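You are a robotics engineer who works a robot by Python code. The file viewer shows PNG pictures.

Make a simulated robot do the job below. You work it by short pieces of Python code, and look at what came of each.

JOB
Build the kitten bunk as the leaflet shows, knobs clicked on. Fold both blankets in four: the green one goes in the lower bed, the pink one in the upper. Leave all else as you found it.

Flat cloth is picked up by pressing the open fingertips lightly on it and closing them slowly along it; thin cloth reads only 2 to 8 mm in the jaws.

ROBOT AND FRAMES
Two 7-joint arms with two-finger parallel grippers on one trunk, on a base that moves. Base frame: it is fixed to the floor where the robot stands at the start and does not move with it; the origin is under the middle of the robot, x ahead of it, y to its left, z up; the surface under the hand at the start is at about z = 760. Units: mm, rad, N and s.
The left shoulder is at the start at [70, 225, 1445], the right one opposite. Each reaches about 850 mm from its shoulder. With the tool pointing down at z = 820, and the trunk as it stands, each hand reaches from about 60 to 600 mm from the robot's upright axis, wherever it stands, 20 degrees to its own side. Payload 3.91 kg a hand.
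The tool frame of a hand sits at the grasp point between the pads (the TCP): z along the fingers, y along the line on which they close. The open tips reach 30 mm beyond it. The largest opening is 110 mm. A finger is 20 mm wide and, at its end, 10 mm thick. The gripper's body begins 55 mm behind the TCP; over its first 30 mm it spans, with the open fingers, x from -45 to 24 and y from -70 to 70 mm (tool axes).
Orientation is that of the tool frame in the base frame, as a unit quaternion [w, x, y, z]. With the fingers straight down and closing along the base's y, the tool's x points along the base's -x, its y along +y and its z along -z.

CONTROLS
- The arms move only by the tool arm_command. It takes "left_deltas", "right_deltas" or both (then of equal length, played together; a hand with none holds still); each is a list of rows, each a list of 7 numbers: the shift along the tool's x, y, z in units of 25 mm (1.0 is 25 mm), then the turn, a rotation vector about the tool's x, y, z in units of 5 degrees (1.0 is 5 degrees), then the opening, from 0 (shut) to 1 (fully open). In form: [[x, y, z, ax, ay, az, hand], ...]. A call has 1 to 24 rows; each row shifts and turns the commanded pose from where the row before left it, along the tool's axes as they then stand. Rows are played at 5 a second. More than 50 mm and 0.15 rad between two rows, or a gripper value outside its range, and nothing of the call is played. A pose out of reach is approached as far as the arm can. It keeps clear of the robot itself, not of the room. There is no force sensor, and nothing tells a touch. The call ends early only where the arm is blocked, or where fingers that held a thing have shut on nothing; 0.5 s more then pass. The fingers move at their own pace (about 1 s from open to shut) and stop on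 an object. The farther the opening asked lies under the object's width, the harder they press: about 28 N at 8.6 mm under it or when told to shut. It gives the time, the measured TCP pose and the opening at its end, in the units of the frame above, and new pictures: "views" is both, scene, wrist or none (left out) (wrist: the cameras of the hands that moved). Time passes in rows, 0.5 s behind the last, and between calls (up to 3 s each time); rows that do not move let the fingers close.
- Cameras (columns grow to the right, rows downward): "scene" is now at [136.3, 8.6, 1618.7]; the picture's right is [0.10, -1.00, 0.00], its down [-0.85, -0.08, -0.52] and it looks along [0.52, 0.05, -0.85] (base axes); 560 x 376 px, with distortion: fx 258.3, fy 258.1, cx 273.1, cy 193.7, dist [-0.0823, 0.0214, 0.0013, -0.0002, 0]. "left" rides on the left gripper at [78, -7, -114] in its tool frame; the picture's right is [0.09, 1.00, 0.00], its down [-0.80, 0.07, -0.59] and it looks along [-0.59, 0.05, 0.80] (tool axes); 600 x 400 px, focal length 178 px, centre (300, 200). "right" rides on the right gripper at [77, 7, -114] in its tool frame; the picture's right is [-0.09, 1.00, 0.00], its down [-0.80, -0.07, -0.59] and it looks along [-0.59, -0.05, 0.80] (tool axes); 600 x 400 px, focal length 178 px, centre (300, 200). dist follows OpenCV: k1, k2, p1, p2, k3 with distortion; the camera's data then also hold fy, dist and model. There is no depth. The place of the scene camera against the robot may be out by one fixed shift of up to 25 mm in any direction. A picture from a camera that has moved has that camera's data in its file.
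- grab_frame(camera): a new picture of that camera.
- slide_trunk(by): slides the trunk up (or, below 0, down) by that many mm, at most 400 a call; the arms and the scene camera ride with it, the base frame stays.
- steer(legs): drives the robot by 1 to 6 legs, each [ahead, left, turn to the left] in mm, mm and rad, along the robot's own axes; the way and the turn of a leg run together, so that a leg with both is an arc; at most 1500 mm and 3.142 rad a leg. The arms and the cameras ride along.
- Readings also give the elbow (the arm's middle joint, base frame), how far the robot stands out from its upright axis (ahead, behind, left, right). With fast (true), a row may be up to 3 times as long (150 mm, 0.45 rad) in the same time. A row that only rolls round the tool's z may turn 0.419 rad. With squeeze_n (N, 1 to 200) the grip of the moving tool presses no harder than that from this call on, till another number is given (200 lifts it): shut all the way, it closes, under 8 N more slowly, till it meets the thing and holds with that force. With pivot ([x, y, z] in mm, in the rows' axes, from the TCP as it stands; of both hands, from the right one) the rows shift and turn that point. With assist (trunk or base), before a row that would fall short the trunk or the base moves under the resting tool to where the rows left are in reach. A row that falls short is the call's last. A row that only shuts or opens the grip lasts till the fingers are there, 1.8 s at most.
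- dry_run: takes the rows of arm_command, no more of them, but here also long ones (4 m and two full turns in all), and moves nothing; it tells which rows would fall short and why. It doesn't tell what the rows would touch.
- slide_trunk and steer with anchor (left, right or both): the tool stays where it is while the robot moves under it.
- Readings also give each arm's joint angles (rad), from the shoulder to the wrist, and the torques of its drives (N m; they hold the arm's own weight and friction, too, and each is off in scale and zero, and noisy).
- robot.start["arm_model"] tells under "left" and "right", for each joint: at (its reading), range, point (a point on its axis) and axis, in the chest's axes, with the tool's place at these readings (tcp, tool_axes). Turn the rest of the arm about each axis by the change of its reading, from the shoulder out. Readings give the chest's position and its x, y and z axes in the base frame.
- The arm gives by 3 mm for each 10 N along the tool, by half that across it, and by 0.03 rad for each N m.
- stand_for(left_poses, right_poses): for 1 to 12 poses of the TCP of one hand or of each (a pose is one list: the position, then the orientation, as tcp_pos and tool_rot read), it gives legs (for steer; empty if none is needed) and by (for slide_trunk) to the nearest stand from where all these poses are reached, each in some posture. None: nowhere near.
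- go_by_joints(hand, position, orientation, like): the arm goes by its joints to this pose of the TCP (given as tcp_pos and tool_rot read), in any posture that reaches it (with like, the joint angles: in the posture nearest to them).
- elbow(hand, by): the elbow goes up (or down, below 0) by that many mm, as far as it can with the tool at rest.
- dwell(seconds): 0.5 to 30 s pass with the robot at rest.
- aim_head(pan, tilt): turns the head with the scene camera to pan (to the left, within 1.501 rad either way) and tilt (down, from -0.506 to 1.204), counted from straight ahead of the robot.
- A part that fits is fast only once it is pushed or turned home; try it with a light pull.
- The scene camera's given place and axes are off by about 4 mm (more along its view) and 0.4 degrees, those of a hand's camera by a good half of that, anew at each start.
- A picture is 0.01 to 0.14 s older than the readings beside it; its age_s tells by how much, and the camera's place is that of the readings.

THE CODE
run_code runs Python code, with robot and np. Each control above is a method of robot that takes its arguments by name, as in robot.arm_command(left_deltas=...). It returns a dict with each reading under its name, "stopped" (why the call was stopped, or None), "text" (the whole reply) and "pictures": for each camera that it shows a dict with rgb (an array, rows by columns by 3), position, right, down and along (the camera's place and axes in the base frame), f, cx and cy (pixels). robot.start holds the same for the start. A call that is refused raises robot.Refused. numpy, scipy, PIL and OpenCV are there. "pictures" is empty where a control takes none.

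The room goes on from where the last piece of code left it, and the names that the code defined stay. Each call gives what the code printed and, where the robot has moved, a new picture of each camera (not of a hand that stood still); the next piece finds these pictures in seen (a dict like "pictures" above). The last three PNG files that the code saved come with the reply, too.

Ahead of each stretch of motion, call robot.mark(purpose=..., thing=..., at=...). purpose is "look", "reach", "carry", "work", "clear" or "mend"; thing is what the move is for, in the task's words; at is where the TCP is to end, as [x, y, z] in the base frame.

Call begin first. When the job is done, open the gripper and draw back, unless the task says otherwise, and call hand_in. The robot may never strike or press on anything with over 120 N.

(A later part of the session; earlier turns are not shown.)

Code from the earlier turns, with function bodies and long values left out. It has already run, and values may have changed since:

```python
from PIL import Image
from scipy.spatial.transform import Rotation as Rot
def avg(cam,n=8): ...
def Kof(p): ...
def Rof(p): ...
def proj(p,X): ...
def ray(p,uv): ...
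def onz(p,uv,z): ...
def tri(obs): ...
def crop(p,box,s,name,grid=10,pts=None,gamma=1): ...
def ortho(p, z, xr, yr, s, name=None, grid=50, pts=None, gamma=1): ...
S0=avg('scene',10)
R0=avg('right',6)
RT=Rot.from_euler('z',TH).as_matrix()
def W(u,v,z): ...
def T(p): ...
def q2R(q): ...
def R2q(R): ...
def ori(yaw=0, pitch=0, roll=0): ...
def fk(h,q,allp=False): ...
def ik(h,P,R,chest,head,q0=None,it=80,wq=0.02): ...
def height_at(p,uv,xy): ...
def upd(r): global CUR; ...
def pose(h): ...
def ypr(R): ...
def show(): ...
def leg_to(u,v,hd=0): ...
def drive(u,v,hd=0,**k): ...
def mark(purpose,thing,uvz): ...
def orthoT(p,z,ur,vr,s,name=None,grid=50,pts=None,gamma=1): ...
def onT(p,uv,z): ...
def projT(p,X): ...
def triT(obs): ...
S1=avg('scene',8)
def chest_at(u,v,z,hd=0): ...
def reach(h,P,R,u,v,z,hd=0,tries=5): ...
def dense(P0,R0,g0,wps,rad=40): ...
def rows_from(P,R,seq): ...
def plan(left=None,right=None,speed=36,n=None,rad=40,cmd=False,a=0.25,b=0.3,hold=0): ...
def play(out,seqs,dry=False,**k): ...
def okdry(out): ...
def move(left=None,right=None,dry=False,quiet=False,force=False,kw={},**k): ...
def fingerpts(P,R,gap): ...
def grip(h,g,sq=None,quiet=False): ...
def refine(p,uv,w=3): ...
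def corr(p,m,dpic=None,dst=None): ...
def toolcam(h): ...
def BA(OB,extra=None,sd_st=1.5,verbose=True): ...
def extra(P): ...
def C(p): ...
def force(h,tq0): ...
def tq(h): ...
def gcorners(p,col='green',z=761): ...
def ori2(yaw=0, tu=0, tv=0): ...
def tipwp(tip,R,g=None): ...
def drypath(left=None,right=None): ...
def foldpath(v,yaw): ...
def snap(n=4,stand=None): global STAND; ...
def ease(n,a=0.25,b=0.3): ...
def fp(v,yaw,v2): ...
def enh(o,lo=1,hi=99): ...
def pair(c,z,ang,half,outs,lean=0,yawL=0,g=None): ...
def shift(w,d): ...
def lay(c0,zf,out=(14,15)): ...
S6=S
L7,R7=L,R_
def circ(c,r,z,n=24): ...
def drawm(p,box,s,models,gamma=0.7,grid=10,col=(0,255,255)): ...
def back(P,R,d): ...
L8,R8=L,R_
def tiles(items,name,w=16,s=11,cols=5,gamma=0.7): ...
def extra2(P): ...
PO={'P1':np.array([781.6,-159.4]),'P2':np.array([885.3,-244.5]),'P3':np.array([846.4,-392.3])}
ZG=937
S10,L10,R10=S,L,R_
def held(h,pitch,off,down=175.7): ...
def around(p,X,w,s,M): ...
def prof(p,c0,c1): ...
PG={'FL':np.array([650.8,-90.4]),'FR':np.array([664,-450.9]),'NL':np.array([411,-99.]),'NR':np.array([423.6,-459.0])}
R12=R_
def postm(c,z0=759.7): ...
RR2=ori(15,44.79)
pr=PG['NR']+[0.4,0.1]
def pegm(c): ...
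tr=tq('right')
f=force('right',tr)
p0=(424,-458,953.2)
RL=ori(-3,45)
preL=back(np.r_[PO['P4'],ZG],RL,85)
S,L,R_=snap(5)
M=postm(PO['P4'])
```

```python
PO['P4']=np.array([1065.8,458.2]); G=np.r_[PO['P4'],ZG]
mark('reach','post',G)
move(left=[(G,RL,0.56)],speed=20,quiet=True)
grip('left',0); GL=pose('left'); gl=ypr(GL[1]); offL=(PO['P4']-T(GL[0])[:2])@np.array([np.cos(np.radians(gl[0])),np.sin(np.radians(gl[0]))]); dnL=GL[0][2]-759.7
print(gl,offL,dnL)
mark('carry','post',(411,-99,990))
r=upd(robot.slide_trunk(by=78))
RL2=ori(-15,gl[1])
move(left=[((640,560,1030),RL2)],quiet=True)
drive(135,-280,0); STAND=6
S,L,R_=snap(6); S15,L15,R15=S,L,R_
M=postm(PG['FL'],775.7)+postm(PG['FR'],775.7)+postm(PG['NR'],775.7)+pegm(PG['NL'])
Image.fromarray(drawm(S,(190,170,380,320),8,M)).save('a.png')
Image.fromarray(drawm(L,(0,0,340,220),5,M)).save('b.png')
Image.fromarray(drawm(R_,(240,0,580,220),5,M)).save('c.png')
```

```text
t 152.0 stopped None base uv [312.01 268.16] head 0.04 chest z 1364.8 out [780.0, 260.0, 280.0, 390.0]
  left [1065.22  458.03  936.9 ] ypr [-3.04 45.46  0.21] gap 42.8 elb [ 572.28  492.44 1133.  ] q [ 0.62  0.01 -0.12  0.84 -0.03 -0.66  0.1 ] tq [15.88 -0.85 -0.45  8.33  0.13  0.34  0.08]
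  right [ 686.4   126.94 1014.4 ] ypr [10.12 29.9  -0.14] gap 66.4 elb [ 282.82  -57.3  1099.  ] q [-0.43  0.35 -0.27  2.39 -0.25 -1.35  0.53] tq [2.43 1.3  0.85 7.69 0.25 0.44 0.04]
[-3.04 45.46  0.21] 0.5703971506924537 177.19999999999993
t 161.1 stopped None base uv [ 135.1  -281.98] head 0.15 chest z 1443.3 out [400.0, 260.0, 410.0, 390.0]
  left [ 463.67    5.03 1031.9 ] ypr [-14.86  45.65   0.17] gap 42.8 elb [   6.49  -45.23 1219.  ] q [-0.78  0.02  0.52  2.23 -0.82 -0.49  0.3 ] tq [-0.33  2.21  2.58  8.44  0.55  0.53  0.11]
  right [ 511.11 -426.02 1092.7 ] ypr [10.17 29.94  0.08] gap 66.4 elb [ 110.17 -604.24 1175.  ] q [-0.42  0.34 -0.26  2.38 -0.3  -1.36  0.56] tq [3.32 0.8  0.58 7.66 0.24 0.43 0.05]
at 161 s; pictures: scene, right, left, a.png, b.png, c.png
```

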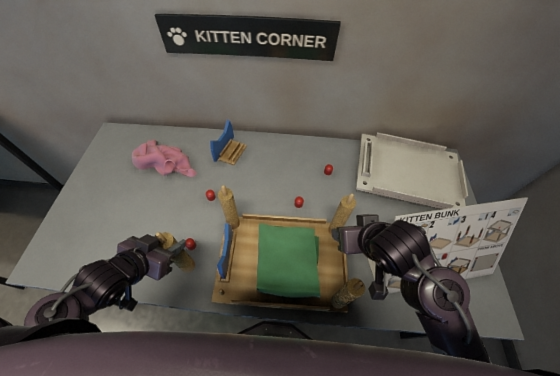

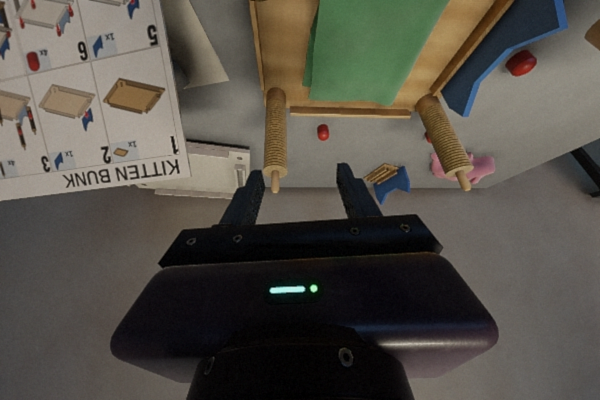

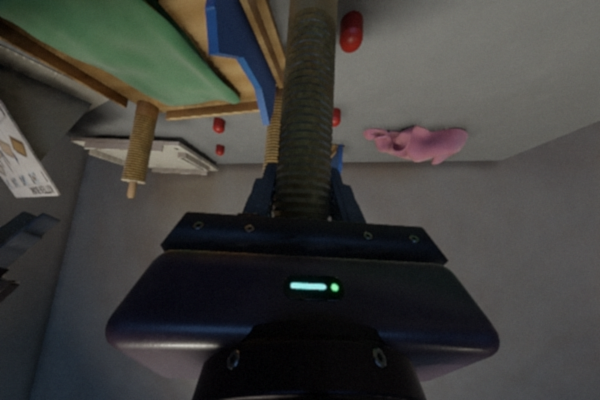

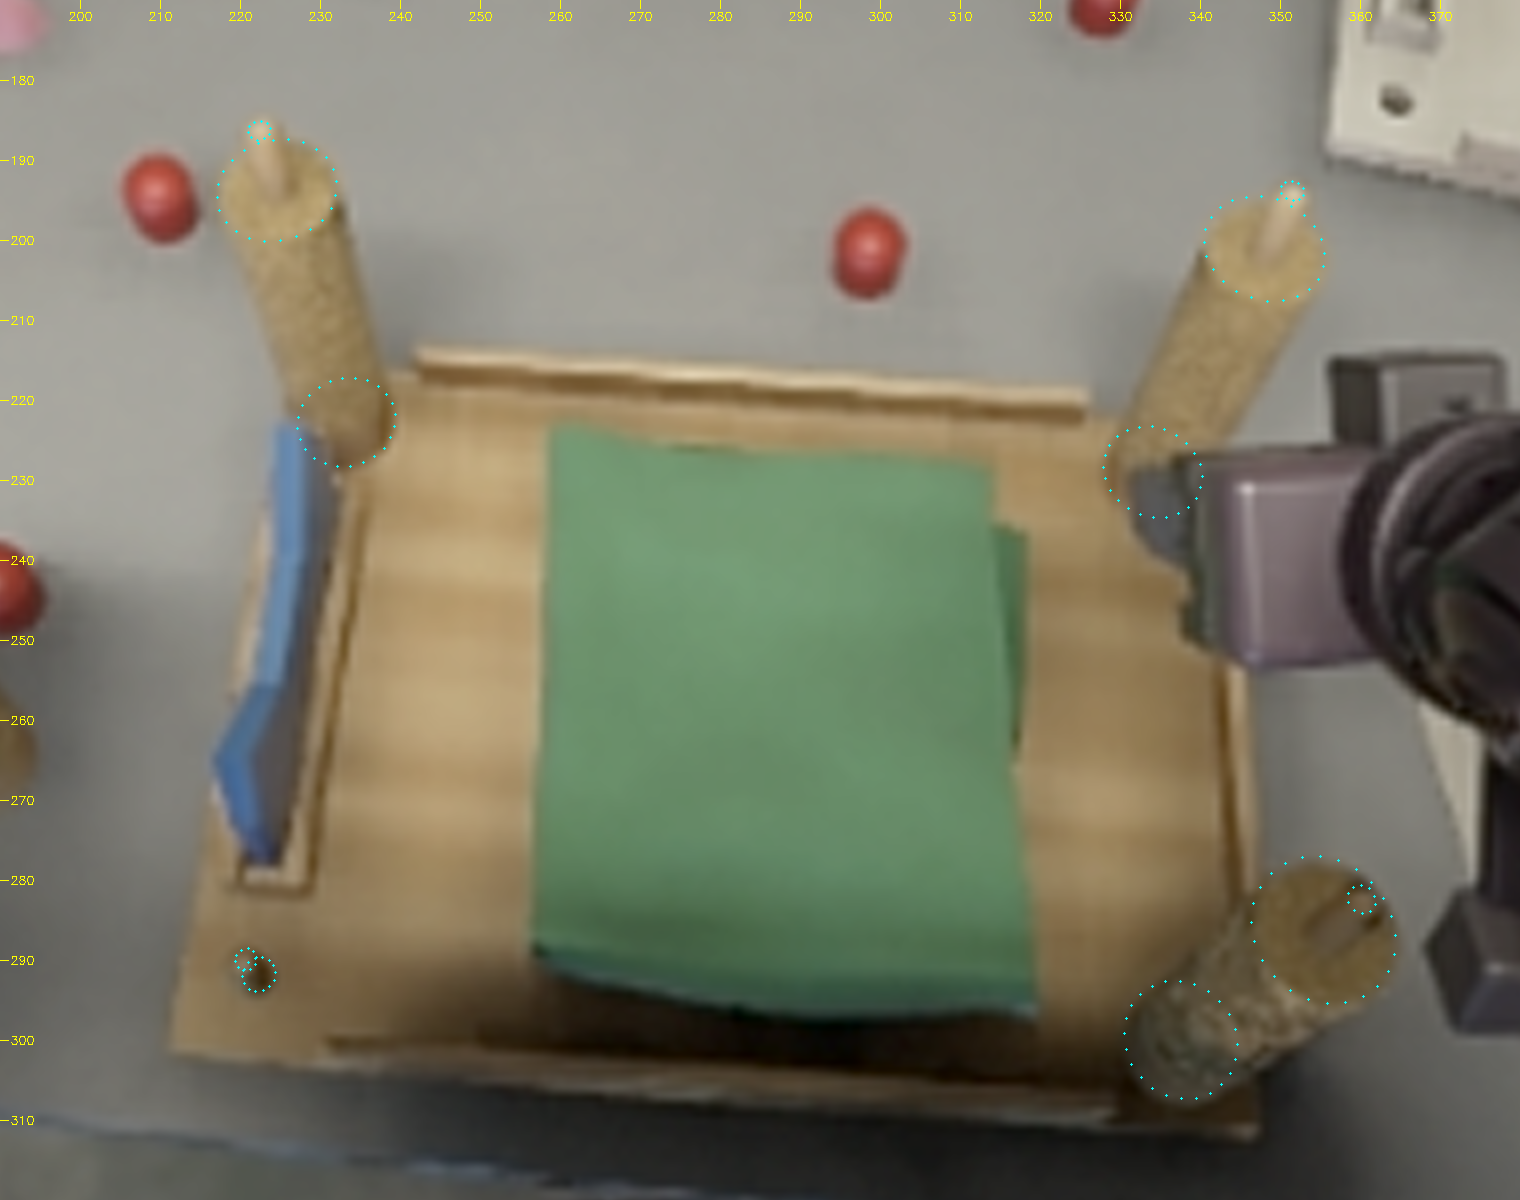

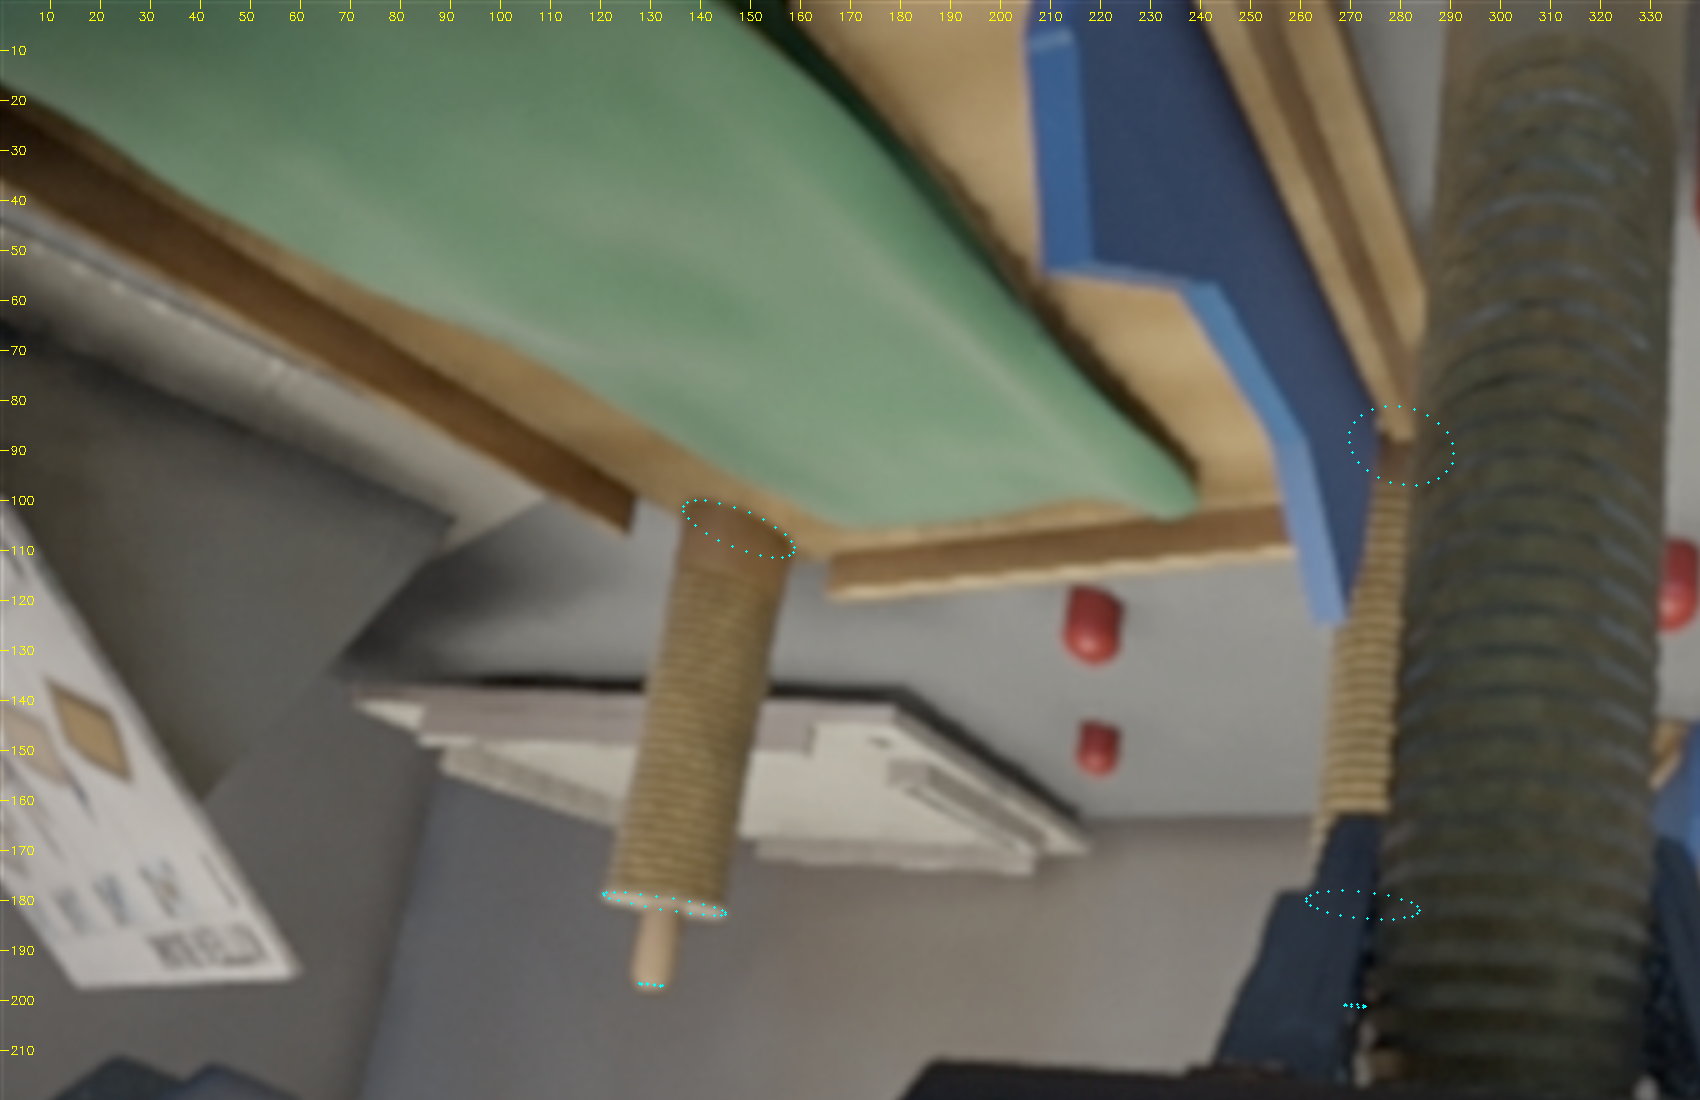

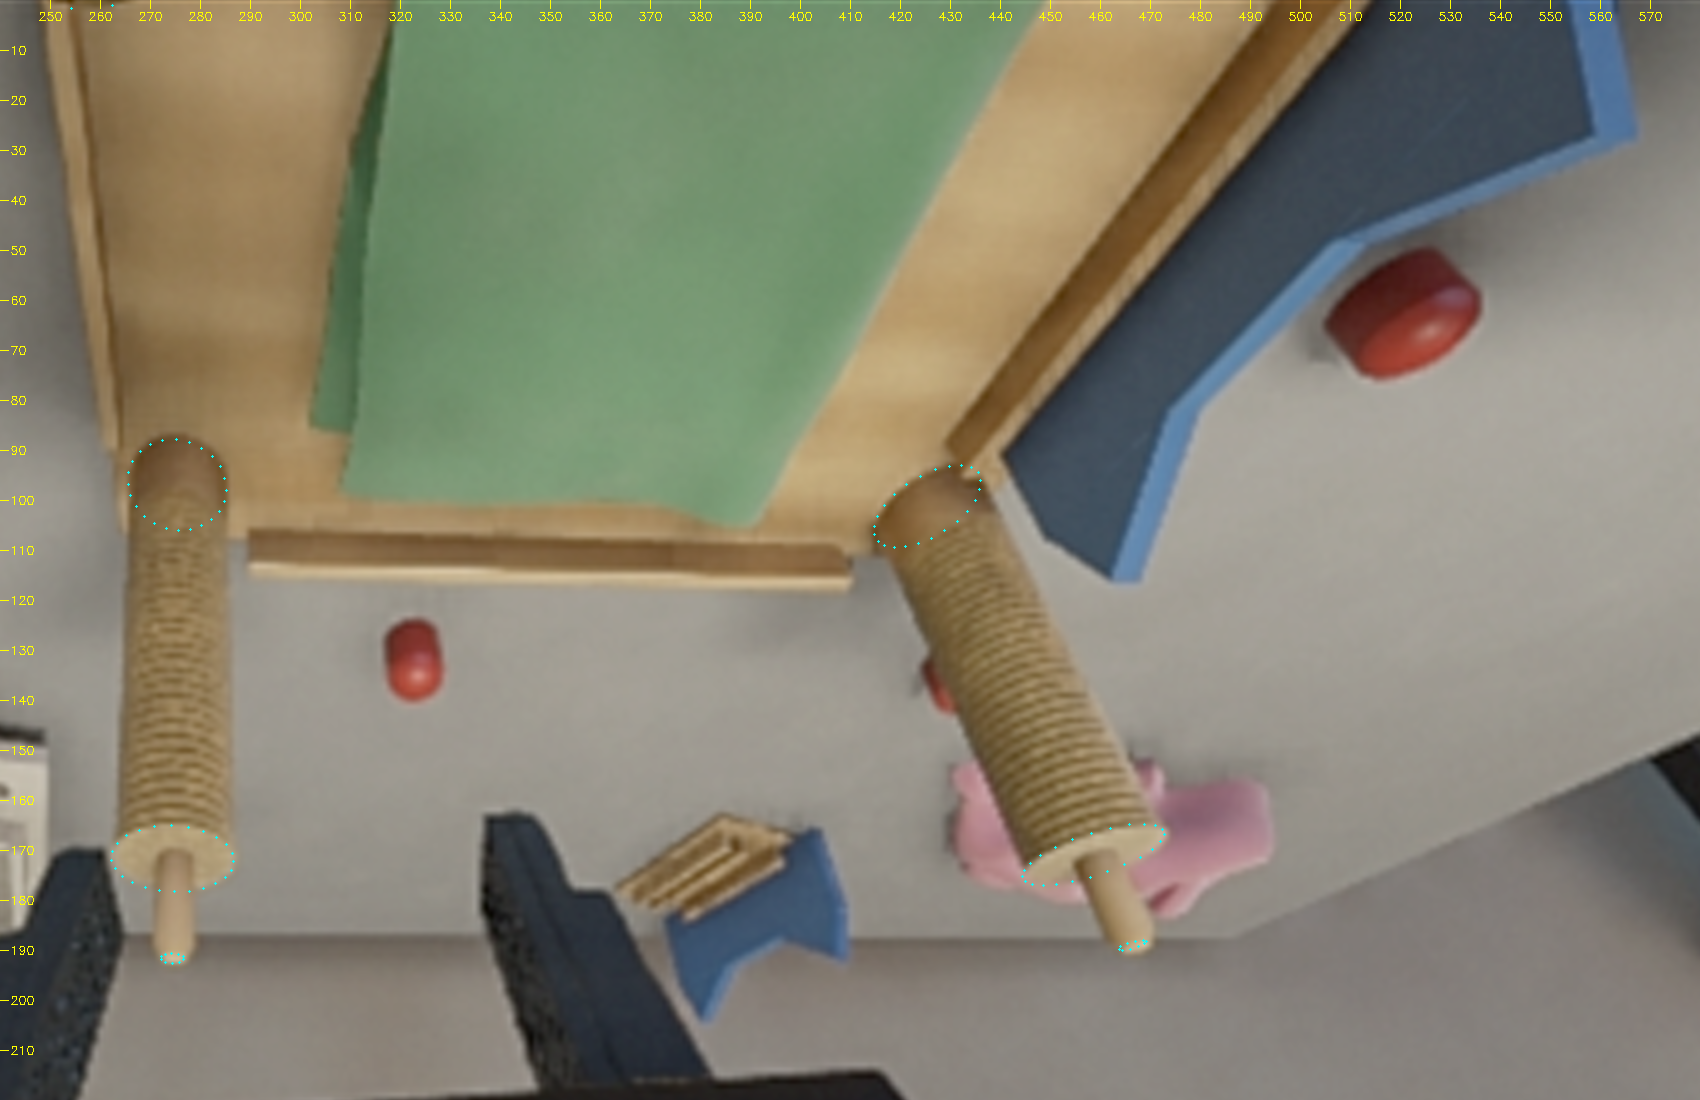

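```python
pl=np.array([410.5,-98.8])
mark('carry','post',np.r_[pl,954])
move(left=[((412,-35,1020),RL2),(np.r_[pl,1005],RL2),(np.r_[pl,991],RL2)],speed=20,rad=20)
print(held('left',gl[1],offL,dnL))
tl=tq('left')
move(left=[(np.r_[pl,974],RL2)],n=5)
f=force('left',tl); print(f)
if pose('left')[0][2]<976 and f[2]>-6:
    mark('work','post',np.r_[pl,947])
    move(left=[(np.r_[pl,947],RL2)],n=6,cmd=True); print(force('left',tl), held('left',gl[1],offL,dnL))
```

```text
rows 10
t 163.6 stopped None base uv [ 135.82 -283.52] head 0.38 chest z 1443.2 out [400.0, 260.0, 290.0, 380.0]
  left [411.18 -96.74 990.7 ] ypr [-14.79  45.65   0.02] gap 42.8 elb [ -38.51 -108.73 1277.  ] q [-1.04 -0.17  0.14  2.23 -0.39 -0.41 -0.16] tq [-2.84 -1.36 -1.66  8.55 -0.22  0.53  0.11]
  right [ 511.67 -423.16 1092.8 ] ypr [10.24 29.89 -0.17] gap 66.4 elb [ 110.34 -603.25 1175.  ] q [-0.42  0.34 -0.26  2.38 -0.3  -1.36  0.56] tq [2.76 0.73 0.88 7.57 0.27 0.43 0.04]
[412.3  -96.98 813.5 ]
rows 5
t 165.1 stopped None base uv [ 135.92 -283.55] head 0.27 chest z 1443.2 out [400.0, 260.0, 290.0, 380.0]
  left [410.53 -98.01 973.9 ] ypr [-15.21  45.39  -0.18] gap 42.8 elb [ -34.84 -106.61 1270.  ] q [-1.01 -0.16  0.14  2.18 -0.39 -0.39 -0.18] tq [-3.53 -1.11 -1.77  8.06 -0.32  0.27  0.1 ]
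  right [ 511.89 -423.12 1092.7 ] ypr [10.24 29.89 -0.17] gap 66.4 elb [ 110.34 -603.25 1175.  ] q [-0.42  0.34 -0.26  2.38 -0.3  -1.36  0.56] tq [2.87 1.03 0.92 7.7  0.28 0.42 0.03]
[-1.46 -0.27 -0.32]
rows 6
t 166.5 stopped None base uv [ 135.82 -283.52] head 0.27 chest z 1443.5 out [400.0, 260.0, 290.0, 390.0]
  left [411.33 -99.26 953.9 ] ypr [-15.42  45.39   0.04] gap 42.8 elb [ -27.75 -103.34 1260.  ] q [-0.97 -0.15  0.13  2.1  -0.38 -0.36 -0.19] tq [-6.12 -0.6  -0.23  0.76  0.21 -0.95  0.16]
  right [ 510.78 -424.17 1092.9 ] ypr [10.22 30.02 -0.08] gap 66.4 elb [ 110.34 -603.25 1176.  ] q [-0.42  0.34 -0.26  2.37 -0.3  -1.35  0.56] tq [2.85 1.38 0.72 7.54 0.27 0.5  0.05]
[  2.12  -0.42 -15.96] [411.69 -99.28 776.7 ]
at 166 s; pictures: scene, left
```

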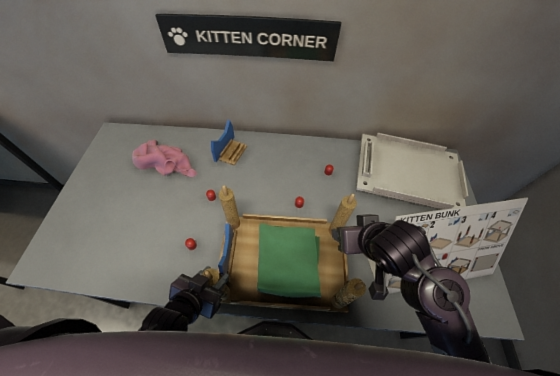

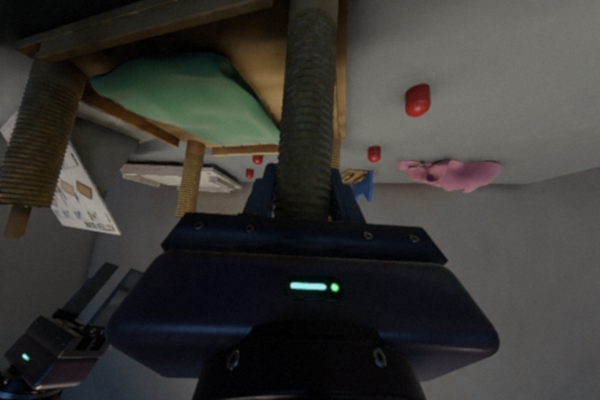

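```python
mark('clear','post',(520,-120,1090))
p0=(411,-99,953.6)
move(left=[(p0,RL2)],n=2,cmd=True,quiet=True); grip('left',0.66,quiet=True)
move(left=[((405,-97,1000),ori(-15,40),0.72),((425,-100,1070),ori(-12,30),0.72),((520,-120,1095),ori(-8,28),0.5)],speed=28,a=0.4,cmd=True)
S,L,R_=snap(6); S16=S
crop(S6,(340,120,480,220),12,'a.png',grid=5)
crop(R8,(0,0,230,180),7,'b.png',grid=10,gamma=0.8)
crop(R10,(0,50,240,190),7,'c.png',grid=10,gamma=0.8)
```

```text
rows 10
t 170.5 stopped None base uv [ 135.82 -283.52] head 0.38 chest z 1443.3 out [410.0, 260.0, 340.0, 390.0]
  left [ 519.52 -120.13 1094.9 ] ypr [-8.42 27.93  0.01] gap 56.6 elb [  99.83   -6.1  1167.  ] q [-0.43  0.2  -0.29  2.37  0.27 -1.41 -0.07] tq [ 2.19 -0.75  0.22  8.51 -0.11  0.24  0.07]
  right [ 511.54 -423.23 1092.9 ] ypr [10.24 29.89 -0.17] gap 66.4 elb [ 110.08 -604.22 1176.  ] q [-0.42  0.34 -0.26  2.38 -0.3  -1.35  0.57] tq [ 3.21  0.39  1.02  7.45  0.15  0.37 -0.03]
at 170 s; pictures: scene, left, a.png, b.png, c.png
```

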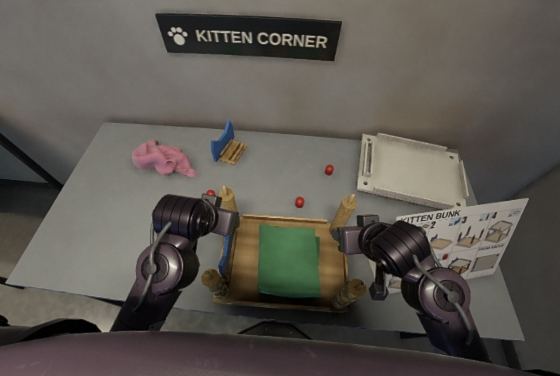

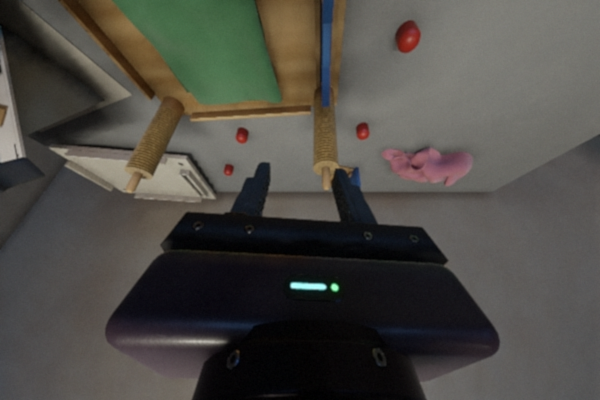

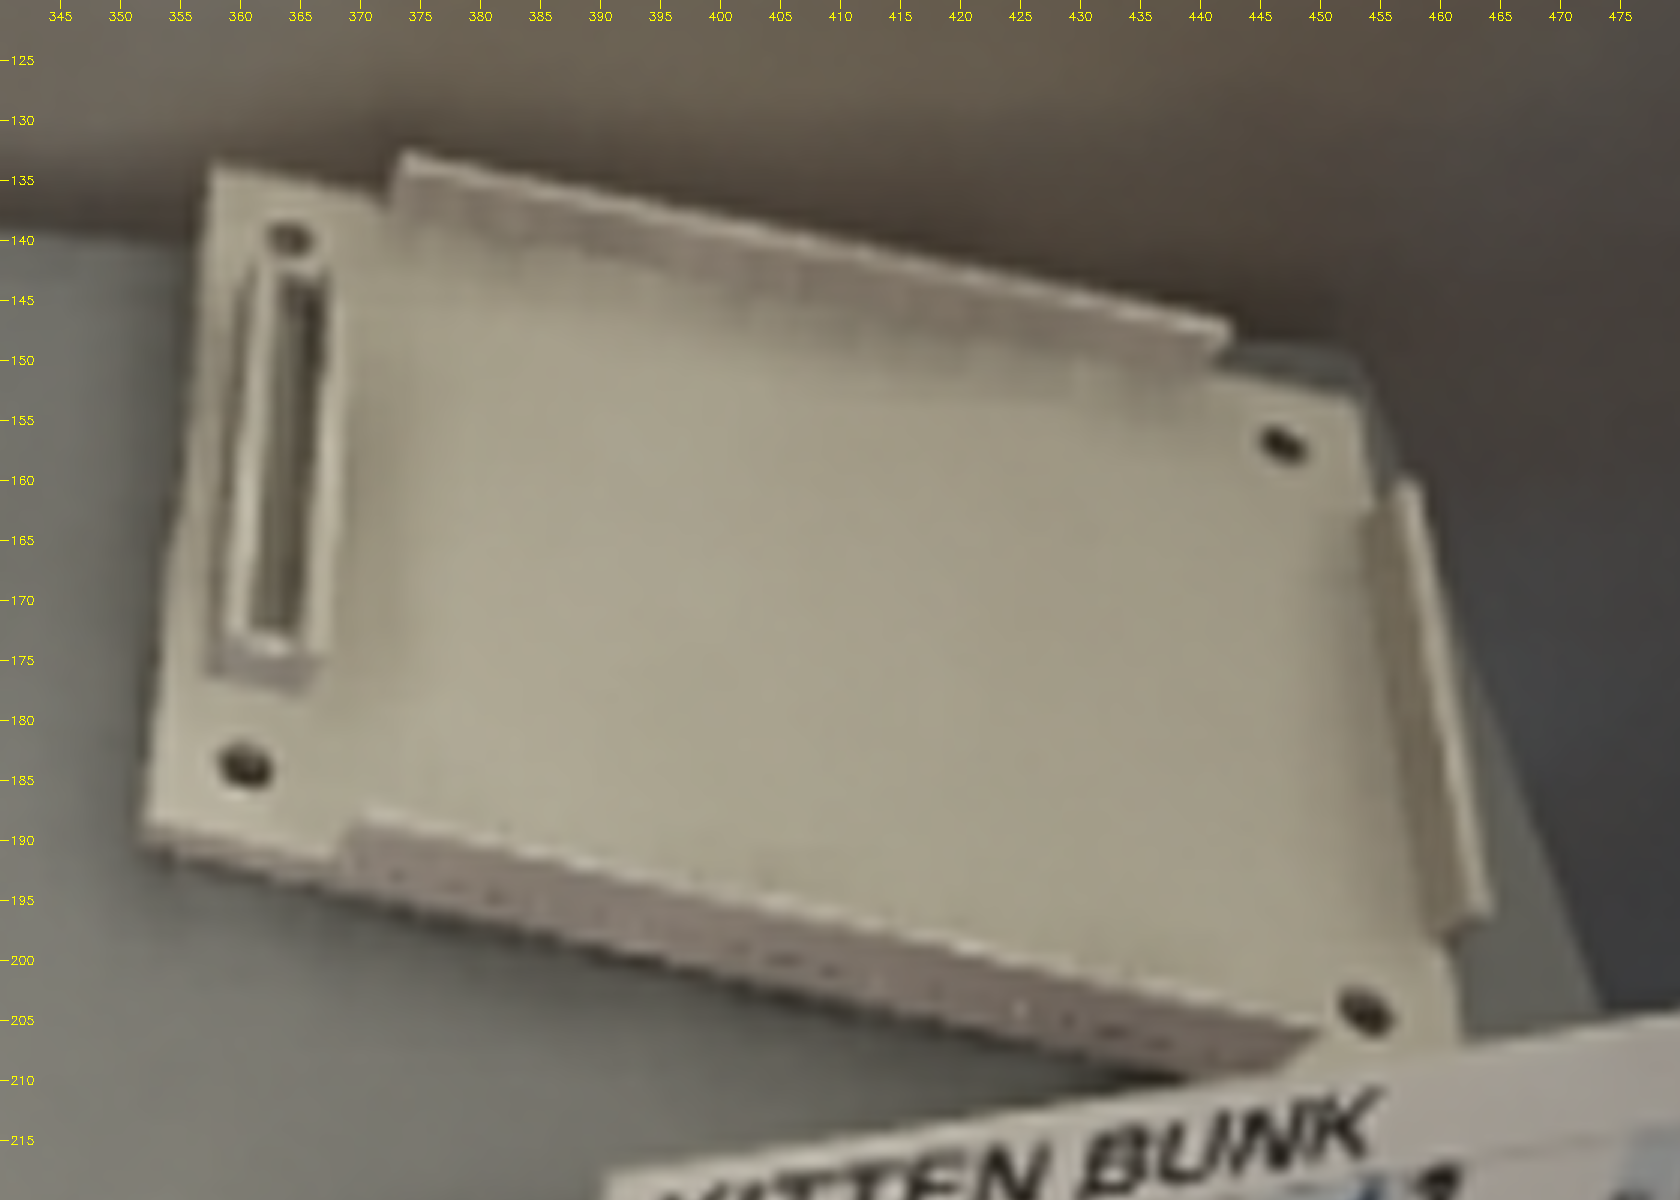

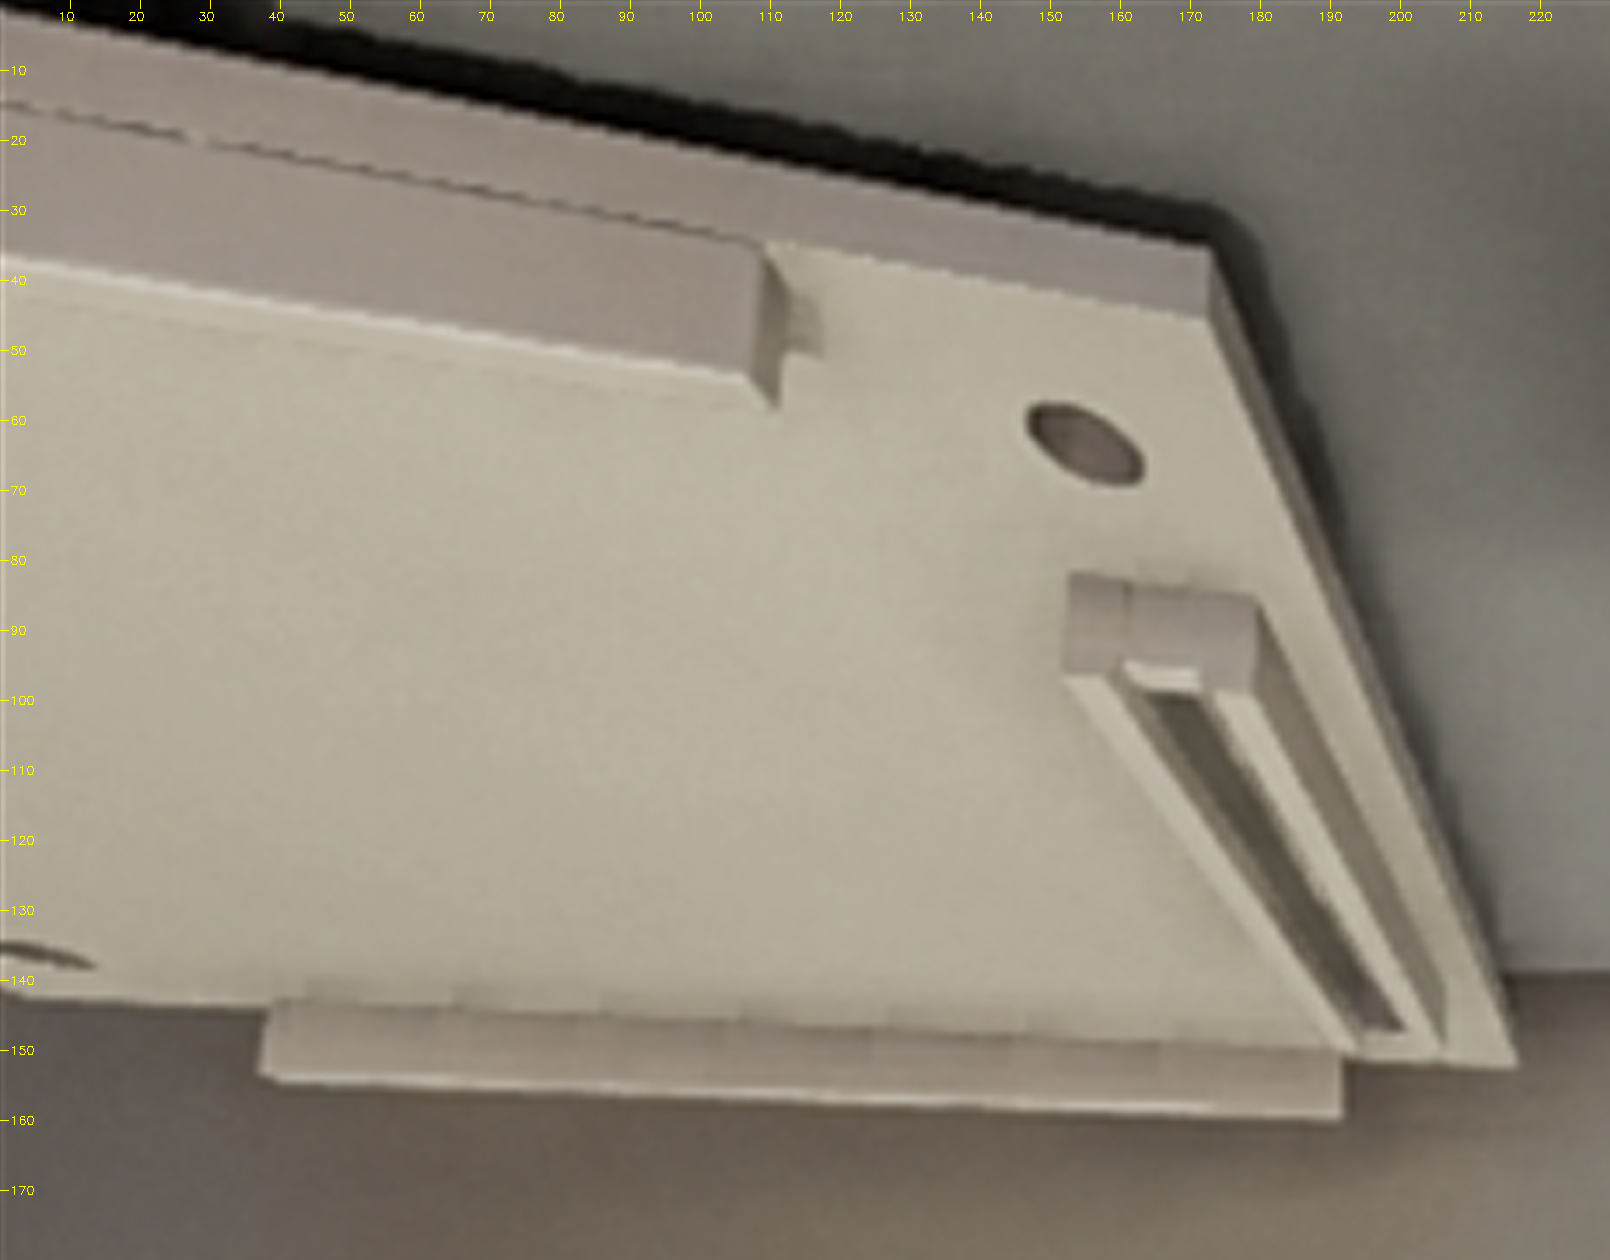

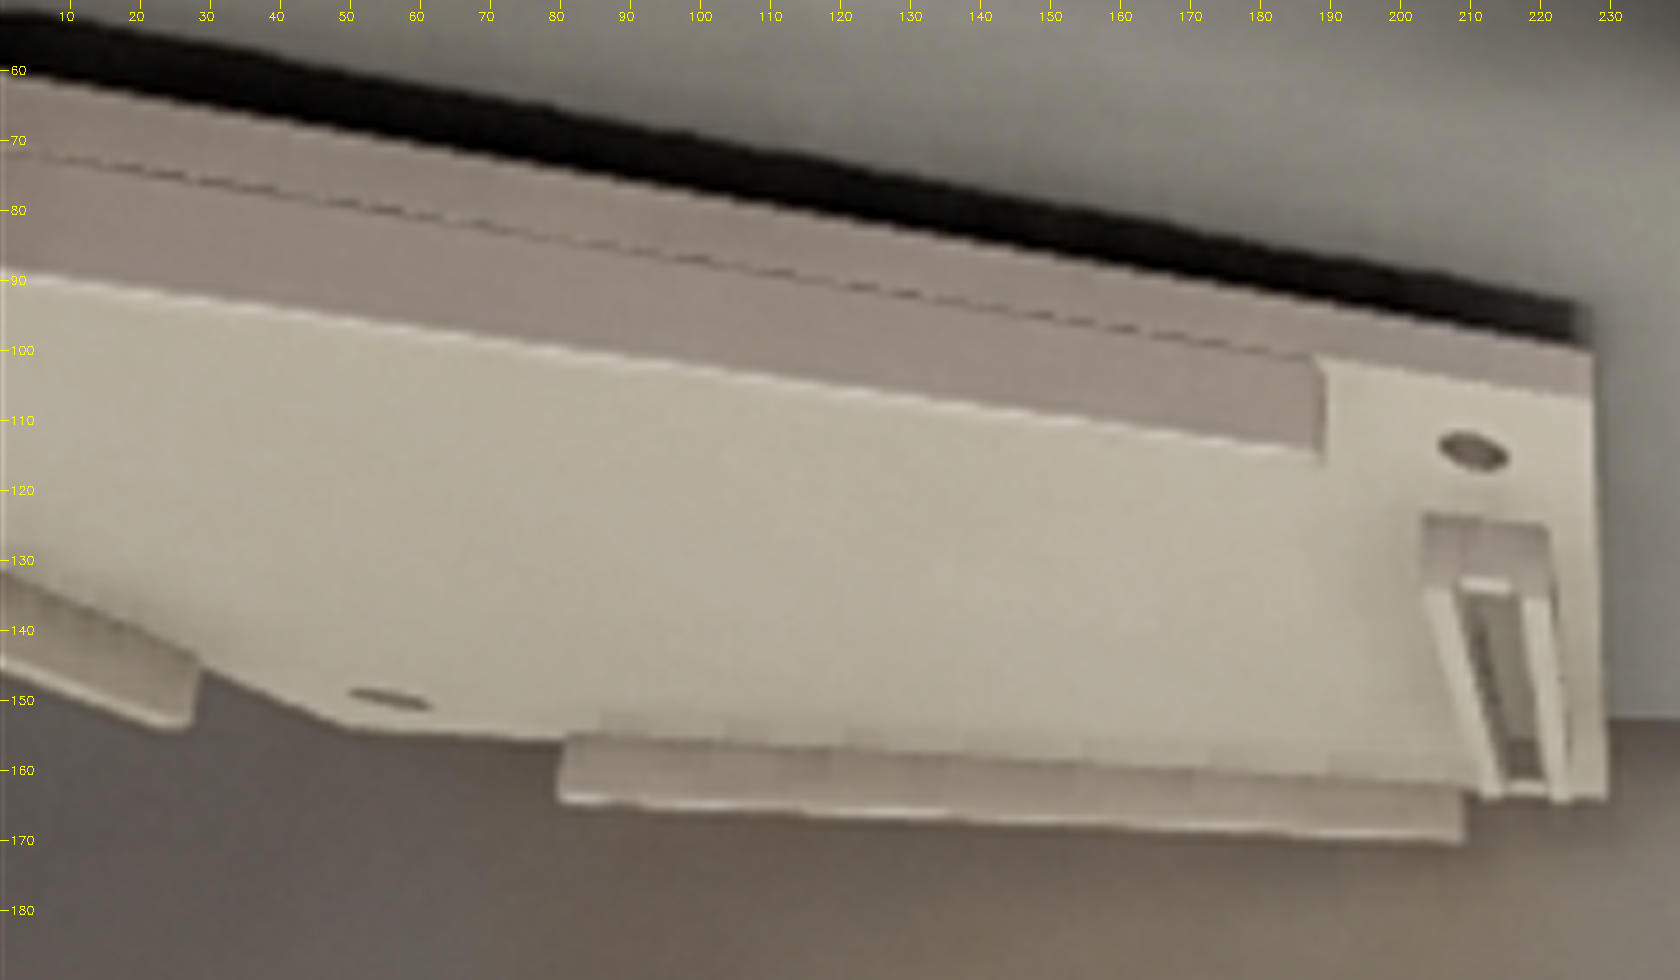

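```python
DK={
'cNL':[(S6,(352.2,188.3)),(R8,(172.7,45.3)),(R10,(227.3,106.7))],
'cNLb':[(R8,(172.9,35.3)),(R10,(227.2,99.7))],
'cFL':[(S6,(357.7,133.5)),(R8,(217,152.3)),(R10,(229.5,164.2))],
'cFR':[(S6,(453,153.3)),(R10,(49,153.7))],
'hNL':[(S6,(360.5,183.7)),(R8,(155,63.4)),(R10,(210.3,114.4))],
'hFR':[(S6,(446.9,157)),(R8,(4,136)),(R10,(55.7,149.8))],
'sLn':[(R8,(179,99.3)),(R10,(221.3,135.5)),(S6,(358.6,173.3))],
'sRn':[(R8,(151.7,96.3)),(R10,(202.8,133.8)),(S6,(367.5,174.7))],
'sLf':[(R8,(206.5,150)),(R10,(224.2,164.5))],
'rN_L':[(R8,(106.5,53.3)),(R10,(188,114.5))],
'rF_L':[(R8,(191.7,159.7)),(R10,(209,170.3)),(S6,(373.7,132.3))],
'rF_R':[(R8,(39,154.6)),(R10,(80.3,164.5)),(S6,(442.5,146.5))],
'rR_F':[(R10,(25,154.3)),(S6,(457.5,160))],
}
DP={}
for k,v in DK.items():
    X,e=triT([(C(p),uv) for p,uv in v]); DP[k]=X; print(k,X,e)
z=DP['hNL'][2]
print(onT(C(S6),[(360.5,183.7),(364.2,139.9),(446.9,157),(453.8,204.3)],z))
print(onT(C(R8),[(146.7,60),(163.3,66.5),(151,57.3),(159,69.3)],z))
```

```text
cNL [ 839.44 -535.1   796.14] [array([-0. , -0.1]), array([-0.3, -0.8]), array([-0.1,  0.2])]
cNLb [ 840.38 -535.5   781.65] [array([ 0.2, -0.3]), array([-0.2,  0.2])]
cFL [1132.79 -581.24  798.06] [array([0.3, 0.1]), array([0.4, 0. ]), array([ 0.1, -0. ])]
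cFR [1066.37 -993.41  798.  ] [array([0.1, 0. ]), array([0.2, 0. ])]
hNL [ 863.   -569.04  797.78] [array([ 0.1, -0.1]), array([-0.2, -0.7]), array([0.2, 0.1])]
hFR [1040.53 -958.04  798.95] [array([-0.,  0.]), array([ 0.4, -0.2]), array([-0.3,  0.3])]
sLn [ 893.42 -556.11  823.61] [array([-1. , -1.2]), array([0.2, 0.3]), array([-0.1, -0.3])]
sRn [ 890.99 -590.42  822.42] [array([-0.8, -0.7]), array([0. , 0.1]), array([-0.1, -0.2])]
sLf [1069.87 -585.47  821.09] [array([-0.1,  0.3]), array([ 0.1, -0.2])]
rN_L [ 831.5  -595.27  820.75] [array([ 0.1, -0.1]), array([-0. ,  0.1])]
rF_L [1123.34 -642.34  822.3 ] [array([0.2, 0.1]), array([-0.2,  0. ]), array([-0.,  0.])]
rF_R [1075.71 -935.27  823.04] [array([ 0. , -0.3]), array([0.4, 0.3]), array([0.1, 0.1])]
rR_F [1007.83 -979.79  823.39] [array([-0.8, -0.2]), array([-0.2, -0.2])]
[[ 862.49 -568.6   797.78]
 [1097.48 -605.56  797.78]
 [1041.84 -959.17  797.78]
 [ 805.29 -923.05  797.78]]
[[ 859.6  -576.25  797.78]
 [ 868.03 -561.93  797.78]
 [ 855.62 -568.68  797.78]
 [ 872.59 -569.94  797.78]]
at 170 s; pictures: none, as the robot has not moved
```

```python
print('leg',onT(C(S0),[(414,268.5),(416,273)],0),onT(C(R0),[(184,148.5),(186,151.5)],0))
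print('wall',onT(C(S0),[(484,239),(560,368)],0))
DC=np.array([952,-764.]); DY=-9.1
def dpt(c,yaw,a,b): 
    t=np.radians(yaw); return np.array(c)+a*np.array([np.cos(t),np.sin(t)])+b*np.array([-np.sin(t),np.cos(t)])
gL=dpt(DC,DY,0,180); gR=dpt(DC,DY,0,-205); print(gL,gR)
for pit in(15,20):
  for z in(1443,1410):
    for h,g in(('left',gL),('right',gR)):
        q,e,er=reach(h,np.r_[g,833],ori(DY,pit),358,-655,z,hd=-10,tries=1); c,hh=chest_at(358,-655,z,-10)
        p,r_,pts,axs=fk(h,q,True); Pw=(pts@Rot.from_euler('z',hh).as_matrix().T+c)@RT
        print(pit,z,h,round(e,1),q,'elbow',Pw[3].round(),'j5',Pw[4].round(),'wrist',Pw[5].round())
```

```text
leg [[ 416.49 -991.36    0.  ]
 [ 386.92 -992.05    0.  ]] [[ 394.42 -986.94    0.  ]
 [ 415.08 -988.87    0.  ]]
wall [[  516.81 -1586.32     0.  ]
 [ -250.51 -1575.76     0.  ]]
[ 980.47 -586.27] [ 919.58 -966.42]
15 1443 left 0.1 [ 0.54  0.03 -0.29  0.58 -0.16 -0.84  0.41] elbow [ 639. -473. 1196.] j5 [ 874. -547. 1052.] wrist [ 932. -579. 1016.]
15 1443 right 0.1 [ 0.54  0.01 -0.09  0.56 -0.06 -0.84  0.12] elbow [ 561. -921. 1197.] j5 [ 804. -954. 1051.] wrist [ 871. -959. 1017.]
15 1410 left 0.2 [ 0.46  0.06 -0.27  0.81 -0.2  -0.98  0.43] elbow [ 620. -459. 1151.] j5 [ 871. -542. 1042.] wrist [ 932. -579. 1016.]
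15 1410 right 0.1 [ 0.45  0.02 -0.08  0.8  -0.06 -0.99  0.11] elbow [ 538. -919. 1150.] j5 [ 800. -954. 1040.] wrist [ 871. -959. 1017.]
20 1443 left 0.0 [ 0.47  0.06 -0.33  0.69 -0.13 -0.78  0.43] elbow [ 622. -462. 1185.] j5 [ 857. -544. 1045.] wrist [ 916. -576. 1011.]
20 1443 right 0.0 [ 0.47  0.03 -0.12  0.66 -0.06 -0.78  0.14] elbow [ 541. -922. 1185.] j5 [ 788. -953. 1044.] wrist [ 855. -956. 1012.]
20 1410 left 0.0 [ 0.4   0.09 -0.31  0.89 -0.16 -0.91  0.45] elbow [ 606. -449. 1143.] j5 [ 855. -540. 1037.] wrist [ 916. -576. 1011.]
20 1410 right 0.0 [ 0.39  0.03 -0.1   0.87 -0.07 -0.91  0.14] elbow [ 521. -920. 1141.] j5 [ 784. -953. 1035.] wrist [ 855. -956. 1012.]
at 170 s; pictures: none, as the robot has not moved
```

```python
RDk=ori(DY,15); preR=back(np.r_[gR,833],RDk,75); preL=back(np.r_[gL,833],RDk,75)
mark('reach','upper bed',preR)
drive(358,-655,-10); STAND=7
move(left=[((900,-570,1060),ori(DY,20),0.6),(preL,RDk,0.62)],right=[((870,-945,1075),ori(DY,20),0.45),(preR,RDk,0.42)],speed=30)
S,L,R_=snap(6); S17,L17,R17=S,L,R_
def deckm(c,yaw,z):
    M=[circ(dpt(c,yaw,a,b),8.7,z,14) for a in(-120,120) for b in(-180,180)]
    def seg(a0,b0,a1,b1,dz,n=14): return np.array([np.r_[dpt(c,yaw,a0+(a1-a0)*t,b0+(b1-b0)*t),z+dz] for t in np.linspace(0,1,n)])
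    M+=[seg(-150,210,150,210,0),seg(-150,-210,150,-210,0),seg(-150,-210,-150,210,0),seg(150,-210,150,210,0)]
    M+=[seg(-88.5,197,88.5,197,24),seg(-88.5,163,88.5,163,24),seg(-90,-210,90,-210,25),seg(-90,-200,90,-200,25)]
    return M
M=deckm(DC,DY,798)
Image.fromarray(drawm(L,(0,0,420,300),4,M)).save('a.png'); Image.fromarray(drawm(R_,(180,0,600,300),4,M)).save('b.png')
```

```text
t 173.7 stopped None base uv [ 361.97 -654.04] head -10.27 chest z 1443.3 out [410.0, 260.0, 340.0, 390.0]
  left [ 767.17 -564.46 1094.6 ] ypr [-18.81  27.91  -0.01] gap 56.6 elb [ 372.83 -377.6  1167.  ] q [-0.43  0.19 -0.28  2.37  0.27 -1.41 -0.07] tq [ 2.1   0.28 -0.35  8.55  0.08  0.27  0.14]
  right [ 704.62 -861.39 1092.5 ] ypr [-0.15 29.92 -0.05] gap 66.4 elb [ 275.78 -966.58 1176.  ] q [-0.42  0.34 -0.26  2.38 -0.3  -1.35  0.56] tq [2.23 1.24 0.56 7.97 0.35 0.52 0.07]
rows 15
t 177.7 stopped None base uv [ 361.88 -654.02] head -10.27 chest z 1443.3 out [610.0, 260.0, 280.0, 300.0]
  left [ 961.38 -582.33  905.4 ] ypr [-9.   15.18 -0.11] gap 67.6 elb [ 566.21 -486.48 1162.  ] q [ 0.28 -0.07 -0.08  1.14  0.16 -1.16 -0.05] tq [11.46 -1.37 -0.96  8.65 -0.06  0.02  0.08]
  right [ 900.34 -964.27  905.2 ] ypr [-9.37 14.96  0.07] gap 46.4 elb [ 497.36 -931.86 1166.  ] q [ 0.32  0.08 -0.12  1.11 -0.22 -1.15  0.3 ] tq [13.94  0.37  0.71  7.34 -0.05  0.29  0.02]
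at 178 s; pictures: scene, right, left, a.png, b.png
```

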